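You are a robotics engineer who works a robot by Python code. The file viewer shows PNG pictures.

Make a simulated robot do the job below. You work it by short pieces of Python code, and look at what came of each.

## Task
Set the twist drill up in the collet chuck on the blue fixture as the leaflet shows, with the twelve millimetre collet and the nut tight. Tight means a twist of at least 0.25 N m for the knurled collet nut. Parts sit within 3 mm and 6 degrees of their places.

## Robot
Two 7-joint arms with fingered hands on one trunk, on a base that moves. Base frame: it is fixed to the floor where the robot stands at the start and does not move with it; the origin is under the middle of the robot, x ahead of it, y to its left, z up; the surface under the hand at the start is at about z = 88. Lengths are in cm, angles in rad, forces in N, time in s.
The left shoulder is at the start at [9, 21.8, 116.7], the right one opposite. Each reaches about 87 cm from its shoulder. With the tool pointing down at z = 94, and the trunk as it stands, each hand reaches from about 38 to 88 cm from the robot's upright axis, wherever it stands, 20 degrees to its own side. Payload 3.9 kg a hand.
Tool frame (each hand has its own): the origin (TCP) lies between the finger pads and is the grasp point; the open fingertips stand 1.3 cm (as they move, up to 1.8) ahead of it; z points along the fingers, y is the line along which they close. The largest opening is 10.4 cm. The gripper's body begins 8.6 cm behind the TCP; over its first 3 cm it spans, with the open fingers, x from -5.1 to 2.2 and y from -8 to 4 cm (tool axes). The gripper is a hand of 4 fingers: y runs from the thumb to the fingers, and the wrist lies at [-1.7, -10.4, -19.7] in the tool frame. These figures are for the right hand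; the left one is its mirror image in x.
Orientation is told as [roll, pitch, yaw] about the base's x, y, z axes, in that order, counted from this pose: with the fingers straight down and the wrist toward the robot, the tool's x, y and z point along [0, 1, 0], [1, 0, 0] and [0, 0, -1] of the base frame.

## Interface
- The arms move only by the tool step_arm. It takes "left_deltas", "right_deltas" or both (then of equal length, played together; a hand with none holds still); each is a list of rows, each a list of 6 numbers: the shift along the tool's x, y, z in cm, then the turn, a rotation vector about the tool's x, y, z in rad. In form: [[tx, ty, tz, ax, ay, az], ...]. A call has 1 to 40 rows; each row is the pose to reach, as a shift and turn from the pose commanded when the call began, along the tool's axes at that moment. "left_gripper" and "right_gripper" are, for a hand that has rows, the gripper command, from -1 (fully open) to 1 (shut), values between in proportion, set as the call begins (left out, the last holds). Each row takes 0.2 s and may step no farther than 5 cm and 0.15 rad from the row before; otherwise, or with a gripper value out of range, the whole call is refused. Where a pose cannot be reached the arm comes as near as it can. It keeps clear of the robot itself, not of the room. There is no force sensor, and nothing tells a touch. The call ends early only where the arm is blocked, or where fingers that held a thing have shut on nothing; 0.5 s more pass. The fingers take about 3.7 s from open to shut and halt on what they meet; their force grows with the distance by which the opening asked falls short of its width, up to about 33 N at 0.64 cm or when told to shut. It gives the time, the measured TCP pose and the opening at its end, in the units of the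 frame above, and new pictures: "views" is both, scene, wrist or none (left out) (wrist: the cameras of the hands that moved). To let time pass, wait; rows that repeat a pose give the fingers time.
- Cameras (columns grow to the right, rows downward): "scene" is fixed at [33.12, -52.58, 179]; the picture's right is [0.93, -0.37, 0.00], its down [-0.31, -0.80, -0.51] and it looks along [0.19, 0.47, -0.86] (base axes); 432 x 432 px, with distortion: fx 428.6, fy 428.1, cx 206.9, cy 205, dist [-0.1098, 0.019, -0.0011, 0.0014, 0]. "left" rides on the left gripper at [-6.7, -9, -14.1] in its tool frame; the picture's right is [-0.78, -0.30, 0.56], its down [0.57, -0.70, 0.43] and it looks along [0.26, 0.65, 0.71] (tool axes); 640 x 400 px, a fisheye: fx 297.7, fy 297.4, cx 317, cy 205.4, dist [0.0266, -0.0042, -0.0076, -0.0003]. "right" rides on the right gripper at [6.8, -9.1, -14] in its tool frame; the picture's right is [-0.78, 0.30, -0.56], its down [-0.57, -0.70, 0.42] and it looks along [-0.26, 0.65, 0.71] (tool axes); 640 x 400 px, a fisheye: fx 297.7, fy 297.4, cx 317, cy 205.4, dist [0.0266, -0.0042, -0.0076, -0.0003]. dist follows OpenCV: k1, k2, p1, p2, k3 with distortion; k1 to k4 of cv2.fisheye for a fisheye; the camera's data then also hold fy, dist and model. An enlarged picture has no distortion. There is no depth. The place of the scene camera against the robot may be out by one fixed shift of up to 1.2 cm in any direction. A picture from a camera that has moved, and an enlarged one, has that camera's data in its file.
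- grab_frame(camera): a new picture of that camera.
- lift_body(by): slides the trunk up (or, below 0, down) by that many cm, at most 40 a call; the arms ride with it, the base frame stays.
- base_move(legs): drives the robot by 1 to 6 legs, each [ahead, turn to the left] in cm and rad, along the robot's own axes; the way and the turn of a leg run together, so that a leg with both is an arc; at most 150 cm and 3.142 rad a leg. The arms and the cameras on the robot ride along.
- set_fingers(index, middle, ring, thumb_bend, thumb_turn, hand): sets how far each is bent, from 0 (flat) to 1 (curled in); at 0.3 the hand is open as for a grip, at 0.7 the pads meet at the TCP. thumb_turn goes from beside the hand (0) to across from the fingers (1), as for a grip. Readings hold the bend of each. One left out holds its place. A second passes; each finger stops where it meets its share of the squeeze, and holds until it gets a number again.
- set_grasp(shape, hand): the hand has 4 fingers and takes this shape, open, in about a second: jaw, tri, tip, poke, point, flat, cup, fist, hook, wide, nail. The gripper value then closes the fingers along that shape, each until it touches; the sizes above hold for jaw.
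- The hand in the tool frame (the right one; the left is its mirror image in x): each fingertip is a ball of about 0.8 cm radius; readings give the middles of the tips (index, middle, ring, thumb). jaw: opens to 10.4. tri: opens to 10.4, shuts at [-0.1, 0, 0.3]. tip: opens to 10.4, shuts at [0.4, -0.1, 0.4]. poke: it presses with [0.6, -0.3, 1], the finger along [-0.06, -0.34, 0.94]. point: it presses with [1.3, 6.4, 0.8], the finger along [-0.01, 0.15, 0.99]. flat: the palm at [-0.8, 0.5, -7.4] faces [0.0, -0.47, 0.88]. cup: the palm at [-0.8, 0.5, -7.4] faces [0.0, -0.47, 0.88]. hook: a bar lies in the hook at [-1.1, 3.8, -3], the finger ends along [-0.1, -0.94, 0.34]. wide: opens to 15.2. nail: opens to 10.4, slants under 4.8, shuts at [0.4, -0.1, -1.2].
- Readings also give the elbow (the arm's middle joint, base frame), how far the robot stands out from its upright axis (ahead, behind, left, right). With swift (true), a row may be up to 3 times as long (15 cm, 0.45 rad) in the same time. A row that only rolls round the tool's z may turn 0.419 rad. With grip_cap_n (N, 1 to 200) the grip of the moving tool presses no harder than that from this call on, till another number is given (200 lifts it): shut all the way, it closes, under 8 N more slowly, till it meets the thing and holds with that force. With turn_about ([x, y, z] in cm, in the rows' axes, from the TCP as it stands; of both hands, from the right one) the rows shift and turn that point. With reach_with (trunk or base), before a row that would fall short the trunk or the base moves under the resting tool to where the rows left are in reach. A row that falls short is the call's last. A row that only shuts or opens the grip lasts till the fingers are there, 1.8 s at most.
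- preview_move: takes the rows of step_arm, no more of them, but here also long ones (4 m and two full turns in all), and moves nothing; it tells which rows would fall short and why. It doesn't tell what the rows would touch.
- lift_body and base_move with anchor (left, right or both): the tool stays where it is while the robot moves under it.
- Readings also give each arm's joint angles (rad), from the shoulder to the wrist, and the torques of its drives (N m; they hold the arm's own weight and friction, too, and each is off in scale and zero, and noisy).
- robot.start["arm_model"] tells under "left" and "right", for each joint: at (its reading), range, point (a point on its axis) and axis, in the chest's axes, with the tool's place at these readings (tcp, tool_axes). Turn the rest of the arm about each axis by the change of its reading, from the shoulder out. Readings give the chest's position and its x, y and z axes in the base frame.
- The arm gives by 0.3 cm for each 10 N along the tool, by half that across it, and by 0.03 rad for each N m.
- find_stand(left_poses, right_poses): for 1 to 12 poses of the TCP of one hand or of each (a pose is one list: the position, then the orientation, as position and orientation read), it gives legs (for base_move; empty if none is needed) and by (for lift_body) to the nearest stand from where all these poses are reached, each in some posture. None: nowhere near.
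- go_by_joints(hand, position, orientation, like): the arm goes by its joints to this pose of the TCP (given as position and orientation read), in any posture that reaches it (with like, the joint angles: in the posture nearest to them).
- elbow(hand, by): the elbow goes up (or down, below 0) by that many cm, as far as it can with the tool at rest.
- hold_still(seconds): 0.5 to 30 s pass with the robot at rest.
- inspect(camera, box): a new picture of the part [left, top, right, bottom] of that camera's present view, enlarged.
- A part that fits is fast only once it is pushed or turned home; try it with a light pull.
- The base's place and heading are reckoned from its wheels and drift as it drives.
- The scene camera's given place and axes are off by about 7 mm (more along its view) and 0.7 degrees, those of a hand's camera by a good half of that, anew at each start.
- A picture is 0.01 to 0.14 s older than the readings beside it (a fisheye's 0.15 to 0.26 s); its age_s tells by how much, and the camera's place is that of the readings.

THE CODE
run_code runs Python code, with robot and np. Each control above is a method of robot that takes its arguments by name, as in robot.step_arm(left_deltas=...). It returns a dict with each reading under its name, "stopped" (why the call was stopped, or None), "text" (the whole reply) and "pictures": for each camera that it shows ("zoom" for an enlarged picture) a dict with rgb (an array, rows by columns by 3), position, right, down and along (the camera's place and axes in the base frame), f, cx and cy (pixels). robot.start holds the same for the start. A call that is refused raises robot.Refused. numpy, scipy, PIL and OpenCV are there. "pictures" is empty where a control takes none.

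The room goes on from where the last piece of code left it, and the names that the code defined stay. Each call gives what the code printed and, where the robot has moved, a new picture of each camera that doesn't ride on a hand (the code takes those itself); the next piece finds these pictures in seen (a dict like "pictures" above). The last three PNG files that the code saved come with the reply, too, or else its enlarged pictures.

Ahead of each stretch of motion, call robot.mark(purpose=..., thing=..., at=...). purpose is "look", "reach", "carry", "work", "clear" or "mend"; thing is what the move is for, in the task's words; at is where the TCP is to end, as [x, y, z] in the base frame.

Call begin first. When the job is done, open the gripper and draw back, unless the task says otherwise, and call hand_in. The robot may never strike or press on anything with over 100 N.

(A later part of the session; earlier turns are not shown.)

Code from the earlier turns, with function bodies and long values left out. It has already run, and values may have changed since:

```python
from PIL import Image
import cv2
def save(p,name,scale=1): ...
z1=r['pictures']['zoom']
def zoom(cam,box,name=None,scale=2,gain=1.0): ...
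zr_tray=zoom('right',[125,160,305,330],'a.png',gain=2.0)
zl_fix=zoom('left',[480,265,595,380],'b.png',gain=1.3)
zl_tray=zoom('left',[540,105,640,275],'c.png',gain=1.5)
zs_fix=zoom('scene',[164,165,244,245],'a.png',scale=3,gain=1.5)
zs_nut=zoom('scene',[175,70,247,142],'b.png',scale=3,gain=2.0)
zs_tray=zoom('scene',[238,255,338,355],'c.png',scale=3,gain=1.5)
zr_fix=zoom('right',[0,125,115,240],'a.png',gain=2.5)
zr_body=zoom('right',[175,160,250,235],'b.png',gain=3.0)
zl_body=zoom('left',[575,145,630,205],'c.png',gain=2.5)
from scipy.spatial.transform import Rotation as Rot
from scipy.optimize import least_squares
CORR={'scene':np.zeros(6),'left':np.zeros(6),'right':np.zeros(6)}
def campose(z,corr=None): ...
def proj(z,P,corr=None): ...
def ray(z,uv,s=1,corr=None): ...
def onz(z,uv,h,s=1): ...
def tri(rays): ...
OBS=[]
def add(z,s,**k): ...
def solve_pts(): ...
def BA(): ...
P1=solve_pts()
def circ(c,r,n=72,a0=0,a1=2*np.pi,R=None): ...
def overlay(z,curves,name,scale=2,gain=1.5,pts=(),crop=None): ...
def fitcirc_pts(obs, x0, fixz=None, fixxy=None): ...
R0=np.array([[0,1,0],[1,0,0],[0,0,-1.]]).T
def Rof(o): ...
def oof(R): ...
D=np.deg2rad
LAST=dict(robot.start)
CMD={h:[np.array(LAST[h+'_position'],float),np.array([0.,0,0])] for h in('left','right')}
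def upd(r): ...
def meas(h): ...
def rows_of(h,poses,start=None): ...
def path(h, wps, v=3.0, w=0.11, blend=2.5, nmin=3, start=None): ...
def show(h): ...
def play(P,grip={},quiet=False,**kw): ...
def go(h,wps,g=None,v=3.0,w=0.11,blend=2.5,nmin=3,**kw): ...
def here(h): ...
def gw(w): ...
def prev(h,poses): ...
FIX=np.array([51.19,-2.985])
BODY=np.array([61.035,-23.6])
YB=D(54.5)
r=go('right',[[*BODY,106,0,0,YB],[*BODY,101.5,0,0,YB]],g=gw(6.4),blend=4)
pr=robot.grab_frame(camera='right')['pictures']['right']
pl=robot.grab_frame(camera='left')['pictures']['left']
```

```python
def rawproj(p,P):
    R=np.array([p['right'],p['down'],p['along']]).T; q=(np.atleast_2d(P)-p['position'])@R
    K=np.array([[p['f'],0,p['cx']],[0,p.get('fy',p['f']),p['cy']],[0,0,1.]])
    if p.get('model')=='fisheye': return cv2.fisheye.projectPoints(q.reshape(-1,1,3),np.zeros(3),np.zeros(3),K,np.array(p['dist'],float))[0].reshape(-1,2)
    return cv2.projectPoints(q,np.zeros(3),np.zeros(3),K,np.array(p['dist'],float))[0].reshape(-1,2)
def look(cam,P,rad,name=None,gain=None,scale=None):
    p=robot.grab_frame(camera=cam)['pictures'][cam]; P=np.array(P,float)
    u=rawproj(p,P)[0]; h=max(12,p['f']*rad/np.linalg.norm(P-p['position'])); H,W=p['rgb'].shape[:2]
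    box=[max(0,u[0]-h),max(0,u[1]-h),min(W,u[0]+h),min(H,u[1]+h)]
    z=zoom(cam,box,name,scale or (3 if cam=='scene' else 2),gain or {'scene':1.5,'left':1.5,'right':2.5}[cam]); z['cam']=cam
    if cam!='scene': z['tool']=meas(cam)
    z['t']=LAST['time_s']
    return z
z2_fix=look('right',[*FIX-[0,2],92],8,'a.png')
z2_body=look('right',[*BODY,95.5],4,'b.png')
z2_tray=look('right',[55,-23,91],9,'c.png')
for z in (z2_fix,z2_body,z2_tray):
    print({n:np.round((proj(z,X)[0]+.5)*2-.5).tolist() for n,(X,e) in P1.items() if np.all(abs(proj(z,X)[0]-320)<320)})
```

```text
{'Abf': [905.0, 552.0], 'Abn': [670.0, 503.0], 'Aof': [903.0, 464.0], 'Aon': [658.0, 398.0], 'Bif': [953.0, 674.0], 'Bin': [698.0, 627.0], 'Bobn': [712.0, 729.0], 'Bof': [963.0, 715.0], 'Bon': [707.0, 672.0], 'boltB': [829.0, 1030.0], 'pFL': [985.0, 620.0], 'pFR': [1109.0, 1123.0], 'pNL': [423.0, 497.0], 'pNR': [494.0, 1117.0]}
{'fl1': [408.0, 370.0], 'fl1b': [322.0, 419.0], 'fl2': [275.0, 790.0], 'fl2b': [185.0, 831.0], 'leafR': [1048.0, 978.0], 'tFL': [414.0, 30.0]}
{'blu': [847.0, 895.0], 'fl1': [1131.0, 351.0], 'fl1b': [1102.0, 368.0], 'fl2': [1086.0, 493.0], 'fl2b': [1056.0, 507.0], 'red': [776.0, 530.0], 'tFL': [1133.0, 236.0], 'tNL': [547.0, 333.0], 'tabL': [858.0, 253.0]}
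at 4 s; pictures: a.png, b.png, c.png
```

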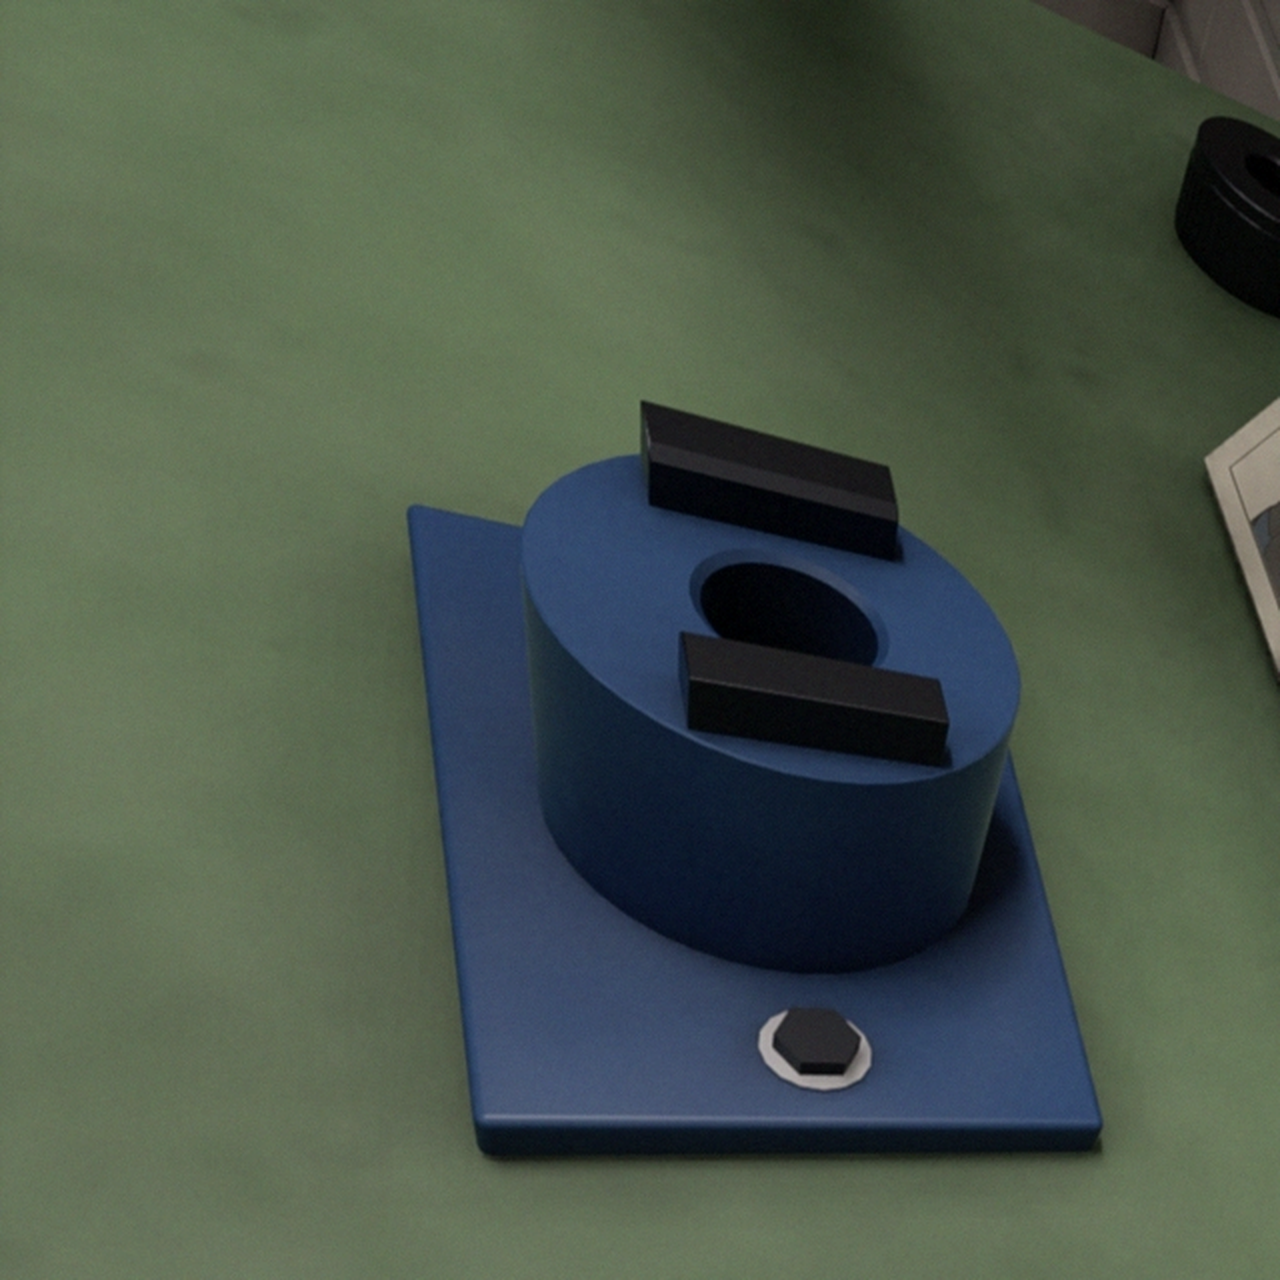

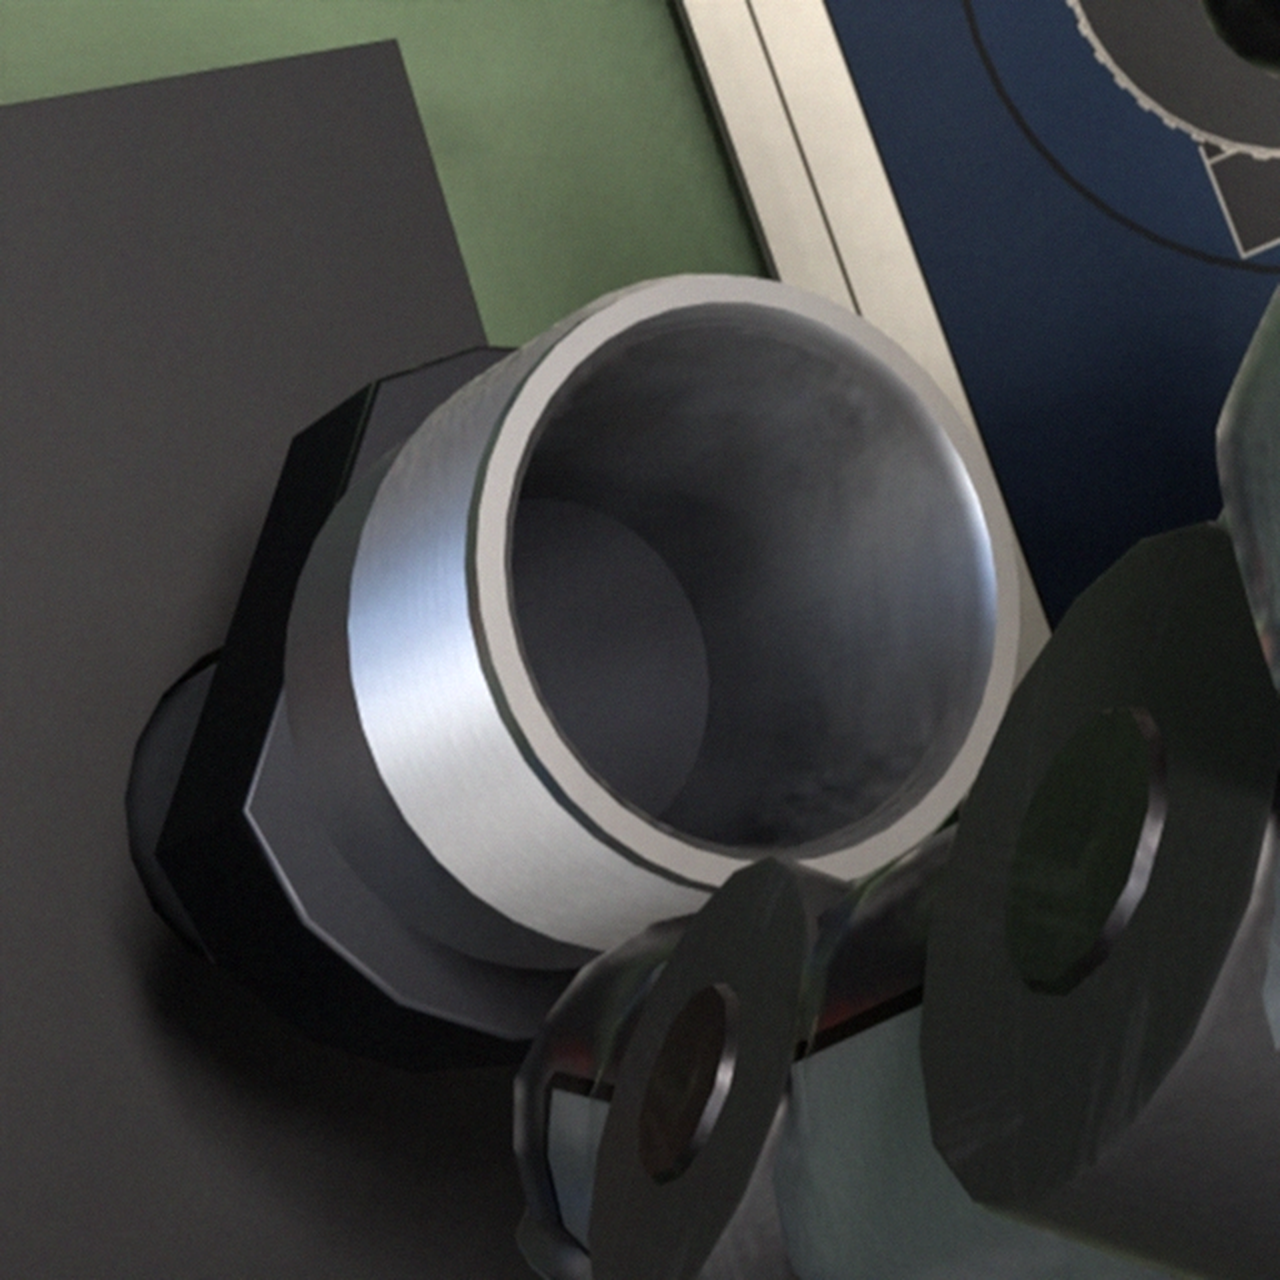

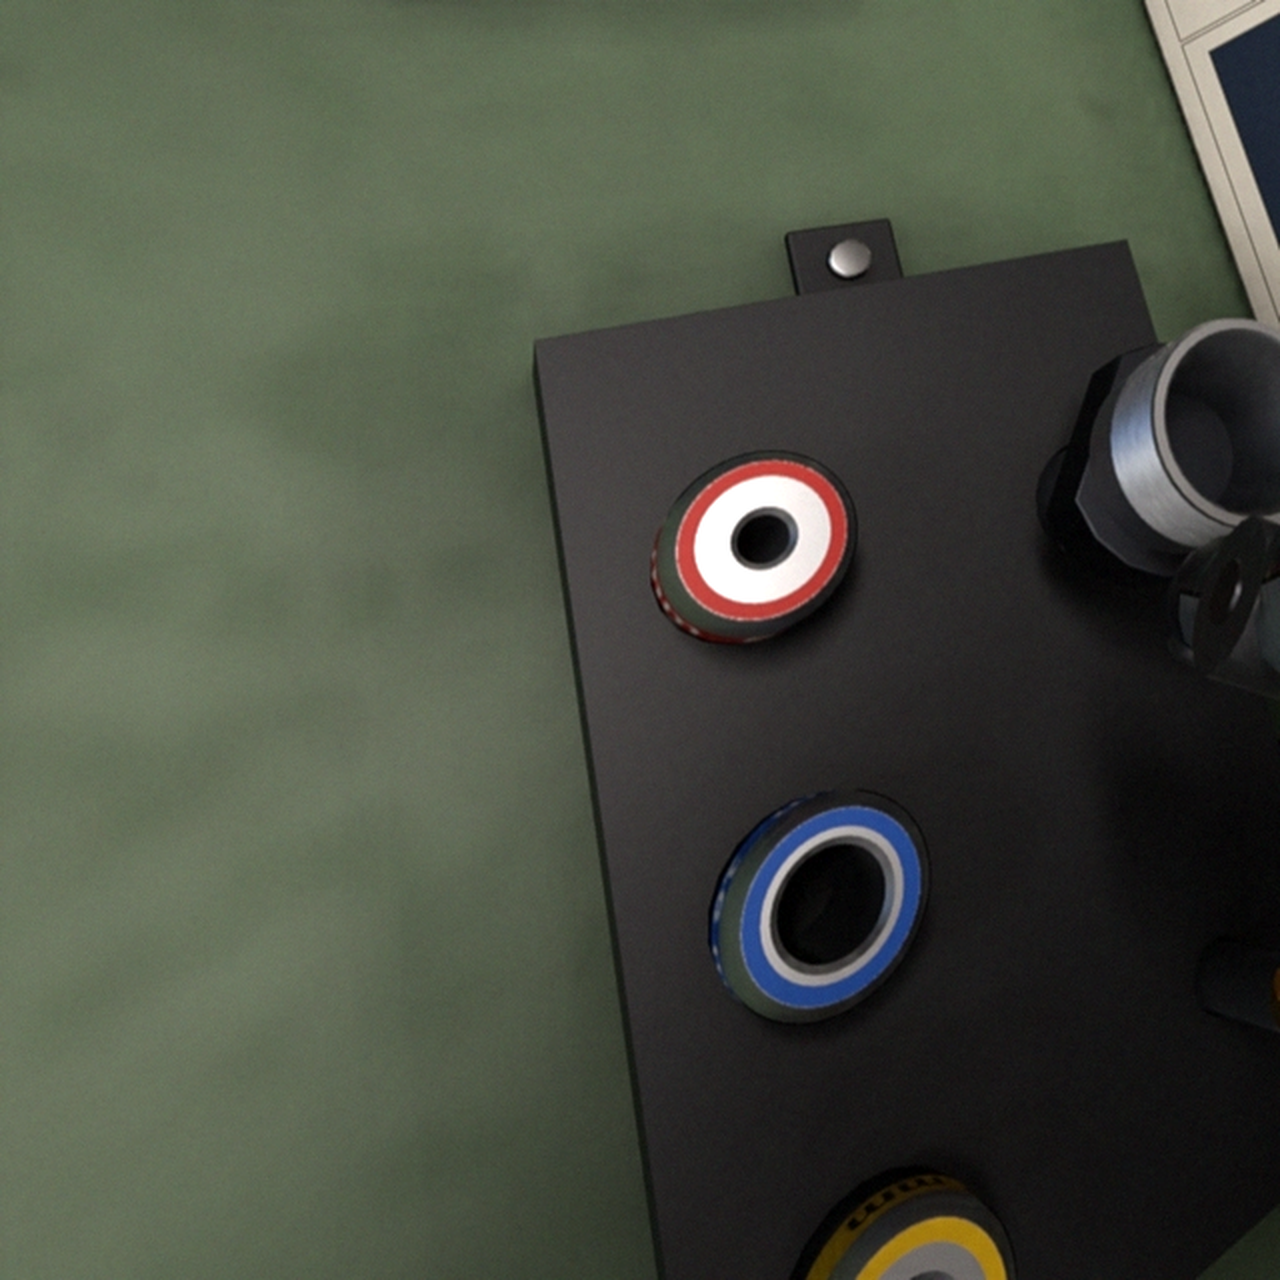

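```python
add(z2_fix,2,Aon=(642,401),Aof=(890,466),Abn=(650,504),Abf=(897,559),Bin=(681,632),Bif=(939,680),Bon=(689,679),Bof=(948,722),Bobn=(689,728),boltB=(817,1036),pNL=(412,507),pNR=(481,1117),pFR=(1099,1123))
add(z2_body,2,fl1=(375,383),fl1b=(293,438),fl2=(246,810),fl2b=(156,856),tFL=(397,39))
add(z2_tray,2,tFL=(1127,240),tNL=(536,340),tabL=(850,258),red=(765,538),blu=(837,905))
for z in (zs_fix,zs_nut,zs_tray,zr_fix,zr_tray,zr_body,zl_fix,zl_tray,zl_body): z['t']=0.0
GC={}
def gkey(z): return None if z['cam']=='scene' else (z['cam'],z['t'])
def campose(z,corr=None):
    if corr is None: c=CORR[z['cam']]+GC.get(gkey(z),0)
    else: c=corr[z['cam']]+corr.get(gkey(z),0)
    if '_R' not in z:
        R=np.array([z['right'],z['down'],z['along']]).T; U,_,Vt=np.linalg.svd(R); z['_R']=U@Vt
    R=z['_R']
    return np.array(z['position'])+R@c[:3], R@cv2.Rodrigues(c[3:].copy())[0]
def BA():
    P=solve_pts(); names=list(P); cams=list(CORR); gs=sorted({gkey(o[0]) for o in OBS}-{None}); keys=cams+gs; nk=6*len(keys)
    x0=np.r_[np.concatenate([CORR[c] for c in cams]+[GC.get(g,np.zeros(6)) for g in gs]),np.concatenate([P[n][0] for n in names])]
    sig={'scene':[.8,.8,1.1,.008,.008,.008],'left':[.25,.25,.3,.0045,.0045,.0045],'right':[.25,.25,.3,.0045,.0045,.0045]}
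    byz={}
    for z,s,n,uv in OBS:
        if n in P: byz.setdefault(id(z),[z,[],[]]); e=byz[id(z)]; e[1].append(names.index(n)); u=(np.array(uv)+.5)/s-.5; d=np.array([(u[0]-z['cx'])/z['f'],(u[1]-z['cy'])/z['f'],1]); e[2].append(d/np.linalg.norm(d))
    def f(x):
        corr={c:x[6*i:6*i+6] for i,c in enumerate(keys)}; XX=x[nk:].reshape(-1,3); X=dict(zip(names,XX)); res=[]
        for z,idx,ds in byz.values():
            p,R=campose(z,corr); res.append(np.cross((XX[idx]-p)@R,np.array(ds)).ravel()/0.03)
        for c in keys: res.append(corr[c]/np.array(sig.get(c,[.03,.03,.03,.001,.001,.001])))
        for g in (['tFL','tNL','tNR','tFR'],['pFL','pNL','pNR','pFR'],['yel','blu','red'],['tabL','tabR'],['Aon','Aof','Bon','Bof']):
            zz=np.array([X[n][2] for n in g]); res.append((zz-zz.mean())/0.02)
        return np.concatenate(res)
    s=least_squares(f,x0,loss='soft_l1',x_scale='jac')
    for i,c in enumerate(keys): (CORR if c in cams else GC)[c]=s.x[6*i:6*i+6]
    return s
s=BA(); print(CORR,GC)
P1=solve_pts()
for n,(X,e) in P1.items(): print(n,X,np.round(e,2))
bt=[(zr_body,2,[(700,304),(515,470),(770,686),(950,540)]),(zl_body,2,[(399,580),(630,461),(847,570),(610,684)]),(z2_body,2,[(720,302),(506,570),(997,600),(660,826),(900,807),(560,385),(880,365)])]
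print('body top inner',fitcirc_pts(bt,[61,-23.5,97,2]))
fh=[(zs_fix,3,[(591,480),(690,394),(789,478)]),(zr_fix,2,[(553,540),(660,483),(774,542)]),(zl_fix,2,[(378,460),(435,410),(550,500),(495,548)]),(z2_fix,2,[(689,590),(750,549),(889,640)])]
print('fix hole cham',fitcirc_pts(fh,[51,-3,94,1.3]))
ft=[(zs_fix,3,[(444,490),(690,692),(936,480),(870,335),(520,635)]),(zr_fix,2,[(367,540),(660,401),(660,691),(850,452)]),(zl_fix,2,[(390,317),(694,540),(550,660),(264,420)]),(z2_fix,2,[(523,545),(630,456),(1020,680),(870,784),(600,675)])]
print('fix top',fitcirc_pts(ft,[51,-3,94,3.5]))
ang=lambda a,b: np.degrees(np.arctan2(*(P1[b][0]-P1[a][0])[1::-1]))
print(ang('fl2','fl1'),ang('fl2b','fl1b'),ang('Aon','Aof'),ang('Bon','Bof'),ang('pNR','pFR'),ang('pNR','pNL'))
```

```text
{'scene': array([-0.321,  0.501, -0.621,  0.001, -0.008, -0.001]), 'left': array([ 0.1  ,  0.155, -0.402,  0.004, -0.009,  0.001]), 'right': array([ 0.398,  0.057,  0.323, -0.   ,  0.004,  0.001])} {('left', 0.0): array([ 0.001,  0.002, -0.002,  0.   , -0.   ,  0.   ]), ('right', 0.0): array([-0.004,  0.003,  0.002,  0.   ,  0.   , -0.   ]), ('right', 4.0): array([ 0.007, -0.002, -0.   , -0.   , -0.   ,  0.001])}
Abf [52.738 -0.946 93.999] [0.03 0.01 0.04]
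Abn [49.184 -1.519 93.984] [0.02 0.01 0.02]
Aof [52.536  0.16  95.033] [0.02 0.02 0.   0.02]
Aon [48.993 -0.417 95.007] [0.02 0.02 0.01 0.01]
Bif [53.315 -4.805 95.024] [0.04 0.02 0.01 0.01]
Bin [49.778 -5.398 95.024] [0.02 0.02 0.01 0.01]
Bobn [49.953 -6.348 94.022] [0.02 0.01 0.02]
Bof [53.454 -5.769 95.078] [0.01 0.03 0.01 0.02]
Bon [49.929 -6.344 95.044] [0.01 0.01 0.   0.02]
blu [ 55.024 -29.936  91.999] [0.05 0.03 0.05 0.02]
boltB [52.074 -8.433 89.083] [0.01 0.01 0.01 0.  ]
fl1 [ 60.193 -21.757  94.364] [0.02 0.01 0.03]
fl1b [ 60.189 -21.717  92.867] [0.   0.01 0.01]
fl2 [ 58.9   -24.439  94.383] [0.02 0.01 0.01]
fl2b [ 58.866 -24.44   92.856] [0.   0.02 0.02]
leafR [ 68.901 -26.335  87.867] [0.03 0.01 0.03]
pFL [54.99   4.538 88.48 ] [0.03 0.03]
pFR [57.168 -9.147 88.399] [0.02 0.05 0.02 0.05]
pNL [45.272  2.964 88.444] [0.02 0.03 0.02 0.03]
pNR [ 47.472 -10.711  88.48 ] [0.08 0.04 0.05]
red [ 54.048 -23.981  91.983] [0.01 0.   0.01]
tFL [ 62.932 -17.495  89.711] [0.01 0.02 0.02 0.01]
tFR [ 66.056 -37.28   89.718] [0.04 0.02 0.02]
tNL [ 50.572 -19.467  89.76 ] [0.02 0.01 0.01]
tNR [ 53.737 -39.249  89.77 ] [0. 0.]
tNRb [ 53.733 -39.243  87.47 ] [0. 0.]
tabL [ 56.55  -17.275  87.991] [0.01 0.   0.01]
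tabR [ 60.108 -39.476  87.984] [0.01 0.01]
yel [ 55.95  -35.871  91.982] [0. 0.]
body top inner (array([ 61.135, -23.86 ,  97.42 ,   1.708]), np.float64(0.01751109438955369))
fix hole cham (array([51.228, -3.094, 93.946,  1.448]), np.float64(0.007073441946769031))
fix top (array([51.24 , -3.104, 93.934,  3.594]), np.float64(0.025029728079541947))
64.26086209808722 64.08533785081347 9.241899671022184 9.255456580935133 9.164752043133948 99.13959382777439
at 4 s; pictures: none, as the robot has not moved
```

```python
BODY=np.array([61.135,-23.86]); FIX=np.array([51.235,-3.10])
def off(h): return np.r_[np.array(LAST[h+'_position'])-CMD[h][0],np.array(LAST[h+'_orientation'])-CMD[h][1]]
tgt=np.r_[BODY,97.0,0,0,D(54.5)]-off('right')*np.array([.6,.6,.6,.5,.5,0])
go('right',[tgt],v=1.5)
r=play({'right':[here('right')]},{'right':1},grip_cap_n=25)
z3_body=look('right',[*BODY,95.5],4.5,'a.png')
z3l=look('left',[*BODY,95.5],5,'b.png')
```

```text
right pos [61.35, -23.8, 96.91] ori [0.001, 0.003, 0.946] cmd [ 61.246 -23.806  97.078] [-0.001 -0.002  0.951] w 6.39 t 5.7
  tips [[0.95, 3.88, 0.47], [-1.08, 3.97, 0.45], [-3.05, -0.71, -5.41], [-0.04, -4.1, 0.3]] bend [0.46, 0.45, 0.95, 0.46, 0.99]
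  q [0.766, 1.148, -0.522, 1.765, 1.574, -1.222, -0.323] tau [15.36, 9.09, 10.38, 0.7, -0.61, 1.02, 0.04] elbow [24.2, -45.67, 109.5] chest [0.03, 0.07, 115.12]
right pos [61.33, -23.8, 96.88] ori [0.001, 0.003, 0.946] cmd [ 61.246 -23.806  97.078] [-0.001 -0.002  0.951] w 2.87 t 7.8
  tips [[0.95, 2.05, 0.38], [-1.14, 2.05, 0.39], [-2.95, -0.72, -5.8], [0.03, -2.69, 0.25]] bend [0.59, 0.61, 0.98, 0.6, 1.0]
  q [0.764, 1.148, -0.522, 1.765, 1.574, -1.222, -0.323] tau [16.31, 10.15, 10.71, 1.17, -0.62, 1.02, 0.08] elbow [24.2, -45.67, 109.5] chest [0.03, 0.08, 115.12]
at 8 s; pictures: scene, a.png, b.png
```

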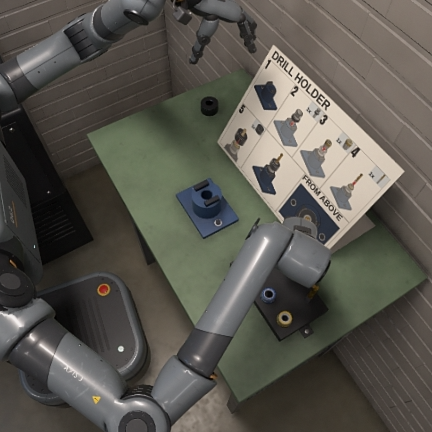

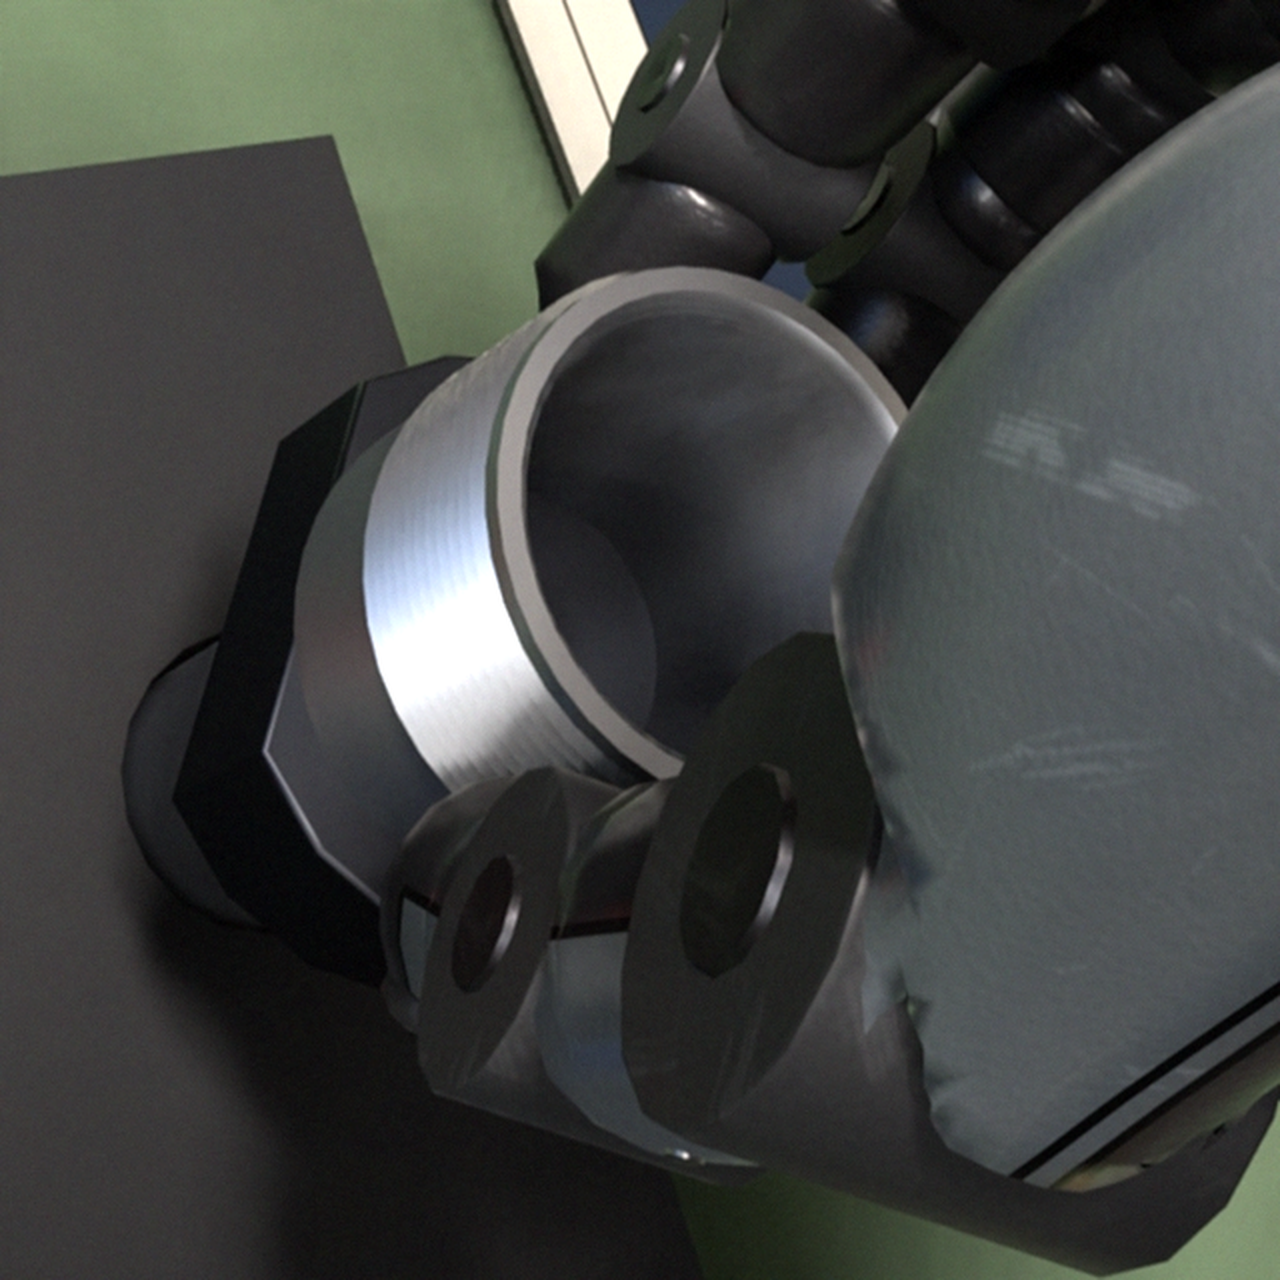

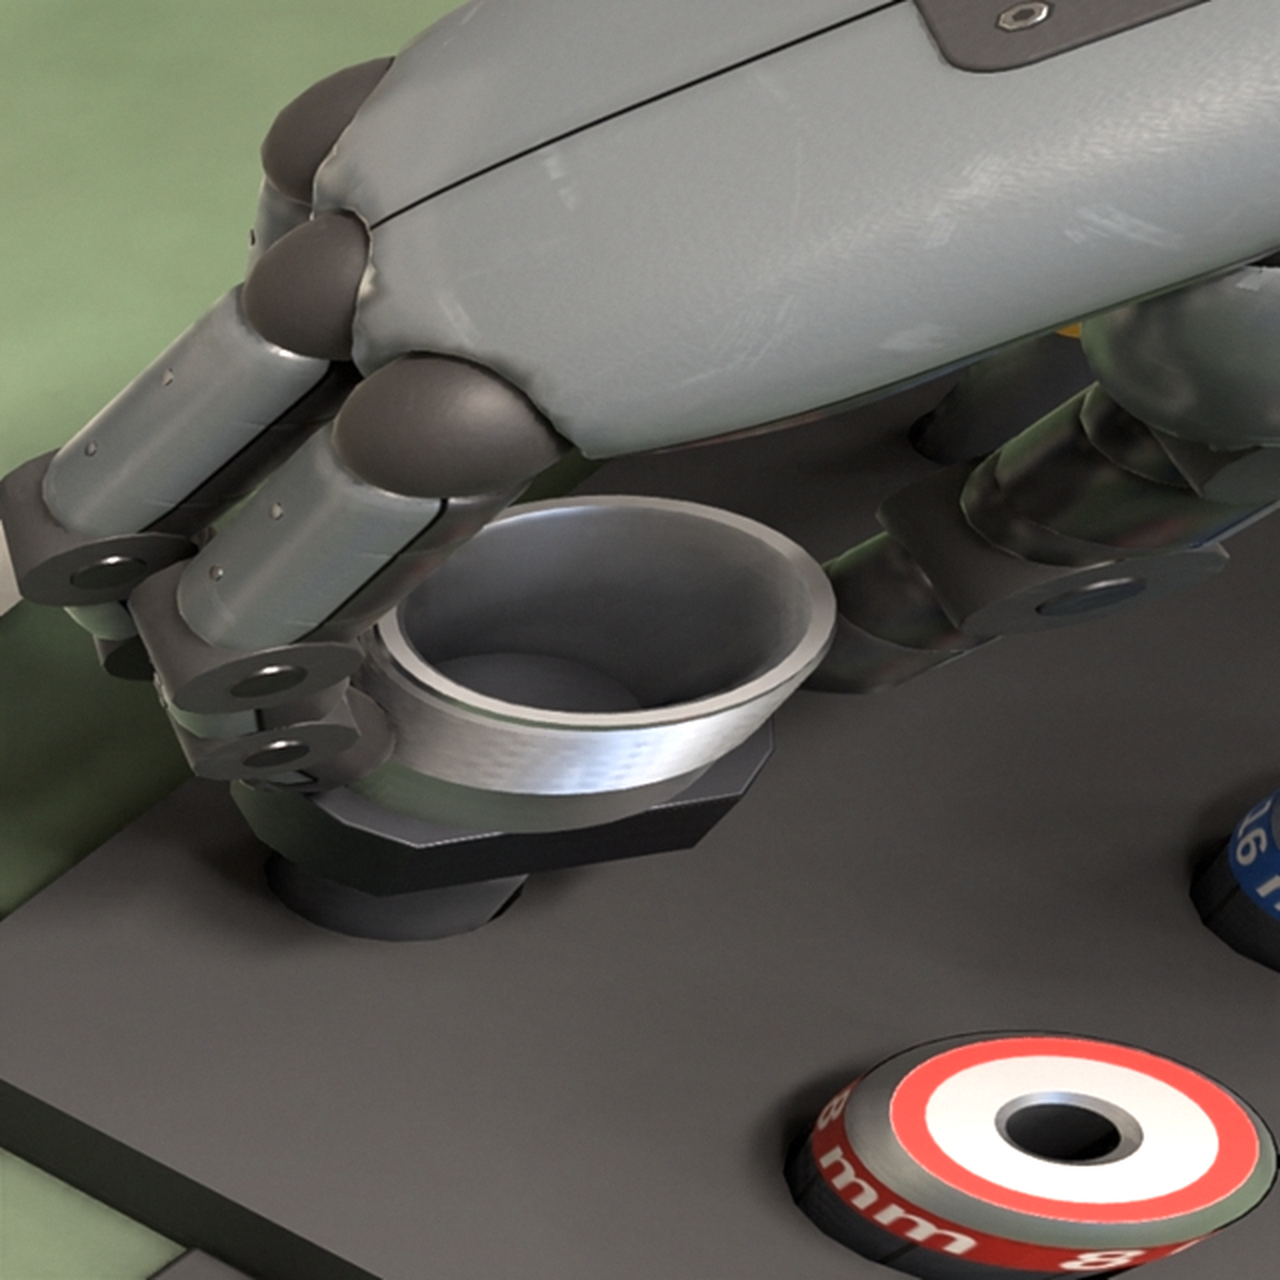

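```python
p,R=meas('right'); bt_tool=R.T@(np.r_[BODY,97.4]-p); print(bt_tool)
yaw1=D(54.5-55.0)
xy=FIX-(Rof([0,0,yaw1])@bt_tool)[:2]; print(xy)
robot.mark(purpose='carry',thing='collet chuck body',at=[float(xy[0]),float(xy[1]),98.0])
h0=here('right')
A=[h0+[0,0,d,0,0,0] for d in (0.4,1.1,2.0,3.2)]
B=path('right',[h0+[0,0,9.2,0,0,0],[*xy,106.3,0,0,yaw1],[*xy,104.4,0,0,yaw1]],v=2.5,w=0.11,blend=[4,1.5],start=(A[-1][:3],A[-1][3:]))
r=play({'right':np.r_[A,B]})
z4s=look('scene',[*FIX,98],8,'a.png')
z4r=look('right',[*FIX,99],6.5,'b.png')
z4l=look('left',[*FIX,99],7,'c.png')
```

```text
[ 0.124 -0.164 -0.519]
[51.398 -3.225]
right pos [51.4, -3.09, 104.41] ori [0.002, 0.003, -0.009] cmd [ 51.398  -3.225 104.4  ] [ 0.     0.    -0.009] w 2.55 t 12.7
  tips [[0.95, 2.05, 0.38], [-1.14, 2.05, 0.39], [-2.97, -0.47, -6.42], [0.1, -2.58, 0.26]] bend [0.59, 0.61, 1.0, 0.6, 1.0]
  q [1.192, 0.867, -0.925, 2.251, 0.923, -1.765, 1.447] tau [17.01, 5.28, 12.04, -0.13, -2.61, 0.3, 0.16] elbow [33.36, -37.26, 112.42] chest [0.12, -0.01, 114.8]
at 13 s; pictures: scene, a.png, b.png, c.png
```

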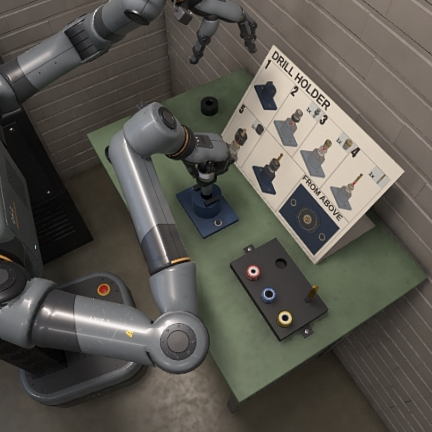

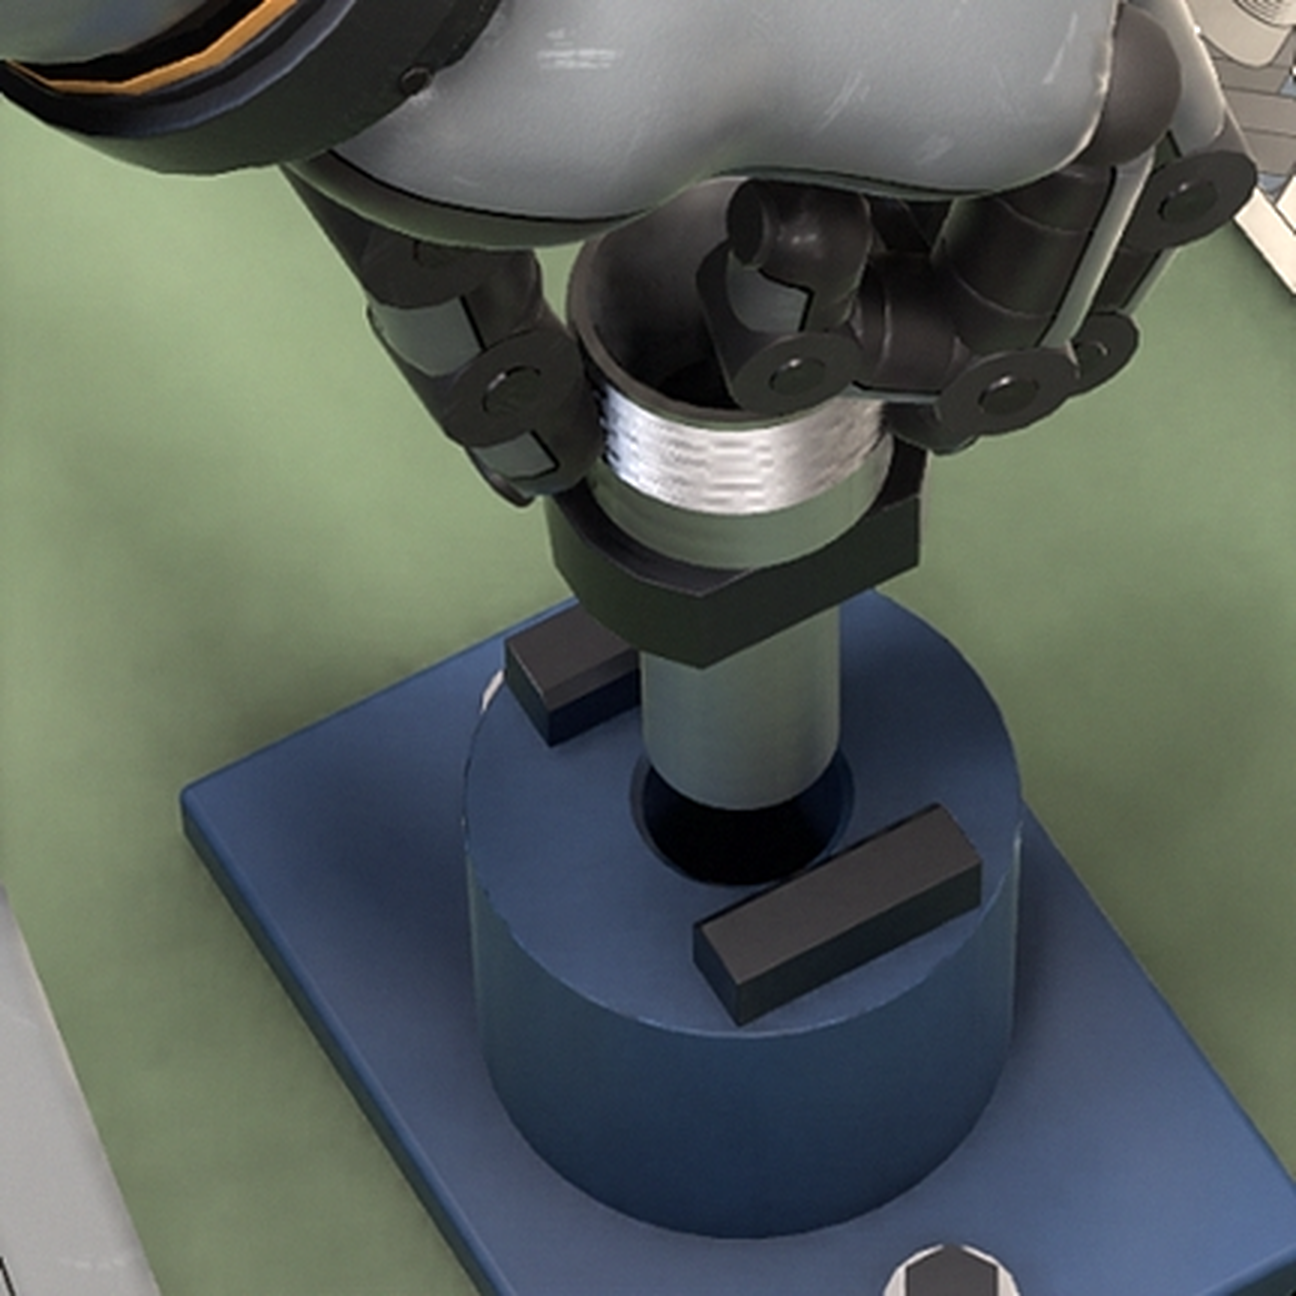

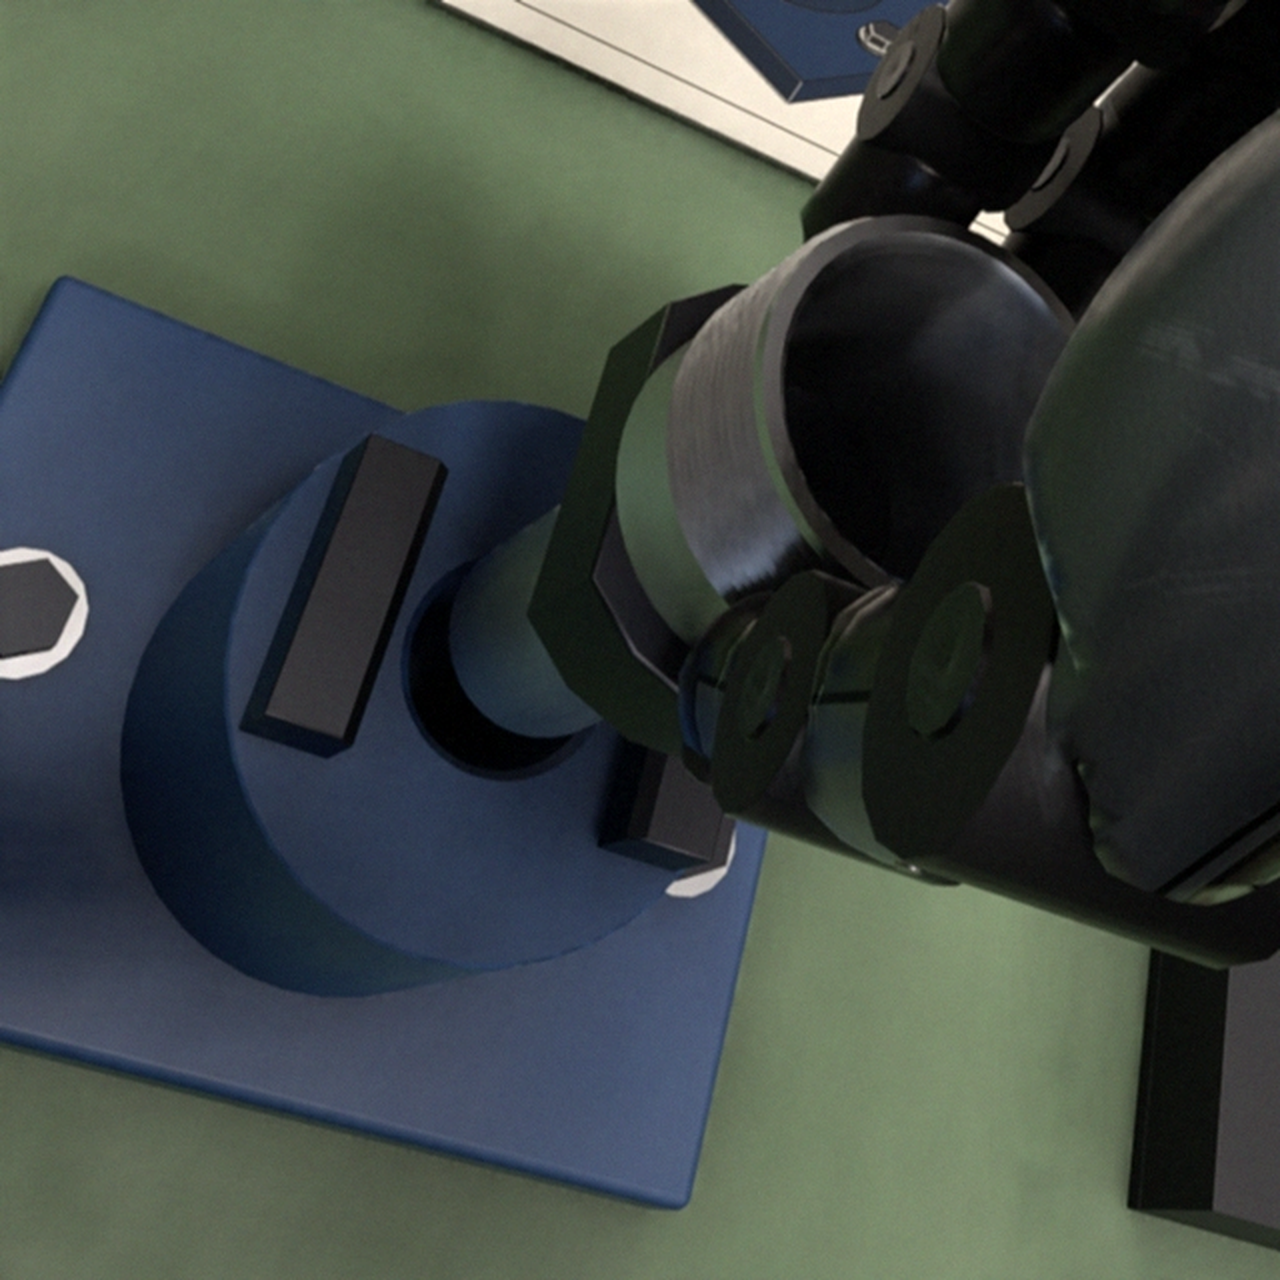

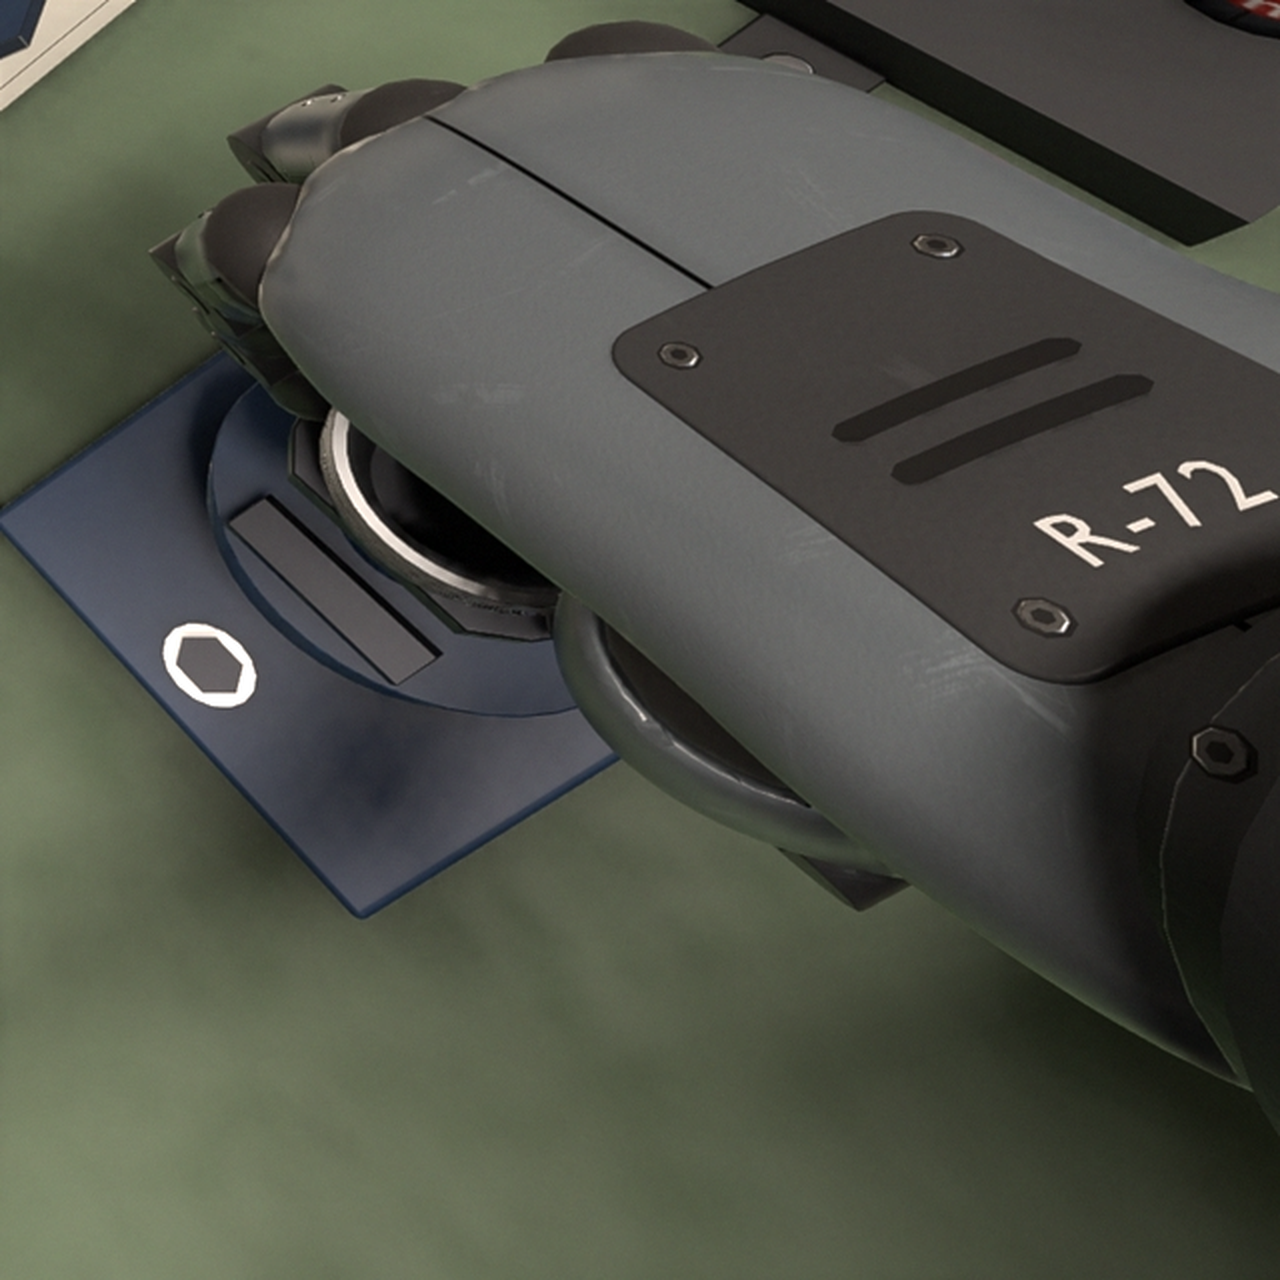

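```python
add(z4r,2,Aof=(371,435),Aon=(266,715),Bon=(712,861),Bin=(646,839),pFL=(66,277),pNR=(686,1201),tNL=(1213,1210))
add(z3_body,2,tFL=(332,135))
add(z4s,3,Aon=(505,641),Abn=(552,745),Bin=(699,928),Bif=(941,804),Bon=(738,983),Bof=(982,860),Bobn=(740,1025))
s=BA(); print(CORR,GC); P1=solve_pts()
fh+=[(z4r,2,[(402,670),(500,781),(430,745),(425,597)]),(z4s,3,[(630,797),(854,795)])]
ft+=[(z4r,2,[(490,400),(224,660),(480,970),(300,890)]),(z4s,3,[(465,810),(740,1037),(1021,800)])]
print('fix',fitcirc_pts(fh,[51,-3,94,1.3]),fitcirc_pts(ft,[51,-3,94,3.5]))
print('shank bottom',fitcirc_pts([(z4r,2,[(451,630),(462,688),(500,725),(548,738),(590,727),(462,585)]),(z4s,3,[(646,745),(665,782),(700,804),(740,811),(790,799),(825,768),(838,730)])],[51,-3,95,1.25]))
print('thread bottom',fitcirc_pts([(z4r,2,[(667,440),(680,515),(705,572),(724,598),(675,380)]),(z4s,3,[(610,462),(660,500),(730,514),(800,500),(860,460)])],[51,-3,103,1.95]))
print('top inner',fitcirc_pts([(z4r,2,[(783,380),(795,460),(830,525),(880,570),(800,297),(850,246),(915,232),(990,252),(1050,305)]),(z4s,3,[(585,290),(610,360),(670,402),(735,411)]),(z4l,2,[(346,445),(370,505),(430,560),(520,588)])],[51,-3,105,1.7]))
for zf in (100.35,):
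    a,b=onz(z4s,(703,669),zf,3),onz(z4s,(919,563),zf,3); c,d=onz(z4r,(529,614),zf,2),onz(z4r,(610,348),zf,2)
    print(a,b,c,d,(a+b+c+d)/4,np.degrees(np.arctan2(*(b-a)[1::-1])),np.degrees(np.arctan2(*(d-c)[1::-1])))
for n in ('yel','Aon','tNRb','fl1b'): print(n,P1[n])
```

```text
{'scene': array([-0.515,  0.454, -0.078,  0.   , -0.006,  0.001]), 'left': array([ 0.331,  0.104, -0.418,  0.006, -0.006,  0.002]), 'right': array([ 0.374, -0.013,  0.177, -0.001,  0.005,  0.003])} {('left', 0.0): array([ 0.003,  0.001, -0.002,  0.   , -0.   ,  0.   ]), ('right', 0.0): array([-0.004,  0.023,  0.046, -0.001,  0.001, -0.001]), ('right', 4.0): array([ 0.018, -0.01 , -0.044,  0.   , -0.   ,  0.001]), ('right', 7.8): array([ 0.01 , -0.007,  0.002,  0.   ,  0.   ,  0.   ]), ('right', 12.7): array([-0.022, -0.002, -0.001,  0.   , -0.001,  0.   ])}
fix (array([51.154, -3.337, 94.361,  1.431]), np.float64(0.007366174896866639)) (array([51.165, -3.319, 94.308,  3.565]), np.float64(0.02832729190440755))
shank bottom (array([51.198, -3.218, 95.74 ,  1.23 ]), np.float64(0.01143013460960131))
thread bottom (array([ 51.232,  -3.119, 103.284,   1.913]), np.float64(0.02818034807443873))
top inner (array([ 51.292,  -3.149, 105.03 ,   1.742]), np.float64(0.04145289433791963))
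[ 50.044  -5.02  100.35 ] [ 53.023  -4.552 100.35 ] [ 49.586  -1.668 100.35 ] [ 52.572  -1.189 100.35 ] [ 51.307  -3.107 100.35 ] 8.914497484058769 9.099296393711995
yel (array([ 55.738, -35.791,  92.434]), [np.float64(0.0021772754573489714), np.float64(0.0021772754573622247)])
Aon (array([48.946, -0.684, 95.408]), [np.float64(0.022803426775373673), np.float64(0.02204575835537213), np.float64(0.01573324255312514), np.float64(0.007530340845886556), np.float64(0.009452274661818158), np.float64(0.005305345792959705)])
tNRb (array([ 53.533, -39.127,  87.978]), [np.float64(0.005829781209873803), np.float64(0.005829781209873672)])
fl1b (array([ 59.968, -21.785,  93.304]), [np.float64(0.0025993636535713532), np.float64(0.016071460984693264), np.float64(0.0183352107081415)])
at 13 s; pictures: none, as the robot has not moved
```

```python
o=[0.005,-0.005,yaw1]
r=play({'right':[[51.30,-3.34,104.0,*o],[51.28,-3.35,103.5,*o],[51.28,-3.35,103.0,*o],[51.28,-3.35,102.5,*o],[51.28,-3.35,102.0,*o]]})
z5s=look('scene',[*FIX,98],6,'a.png')
z5r=look('right',[*FIX,98],6,'b.png')
```

```text
right pos [51.22, -3.12, 101.89] ori [0.008, -0.004, -0.009] cmd [ 51.28  -3.35 102.  ] [ 0.005 -0.005 -0.009] w 2.55 t 14.1
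  tips [[0.95, 2.05, 0.38], [-1.14, 2.05, 0.39], [-2.97, -0.47, -6.42], [0.1, -2.58, 0.26]] bend [0.59, 0.61, 1.0, 0.6, 1.0]
  q [1.145, 0.874, -0.969, 2.271, 0.852, -1.728, 1.463] tau [17.25, 5.23, 12.1, 0.28, -2.75, 0.47, 0.13] elbow [32.8, -37.58, 111.07] chest [0.12, -0.02, 114.8]
at 14 s; pictures: scene, a.png, b.png
```

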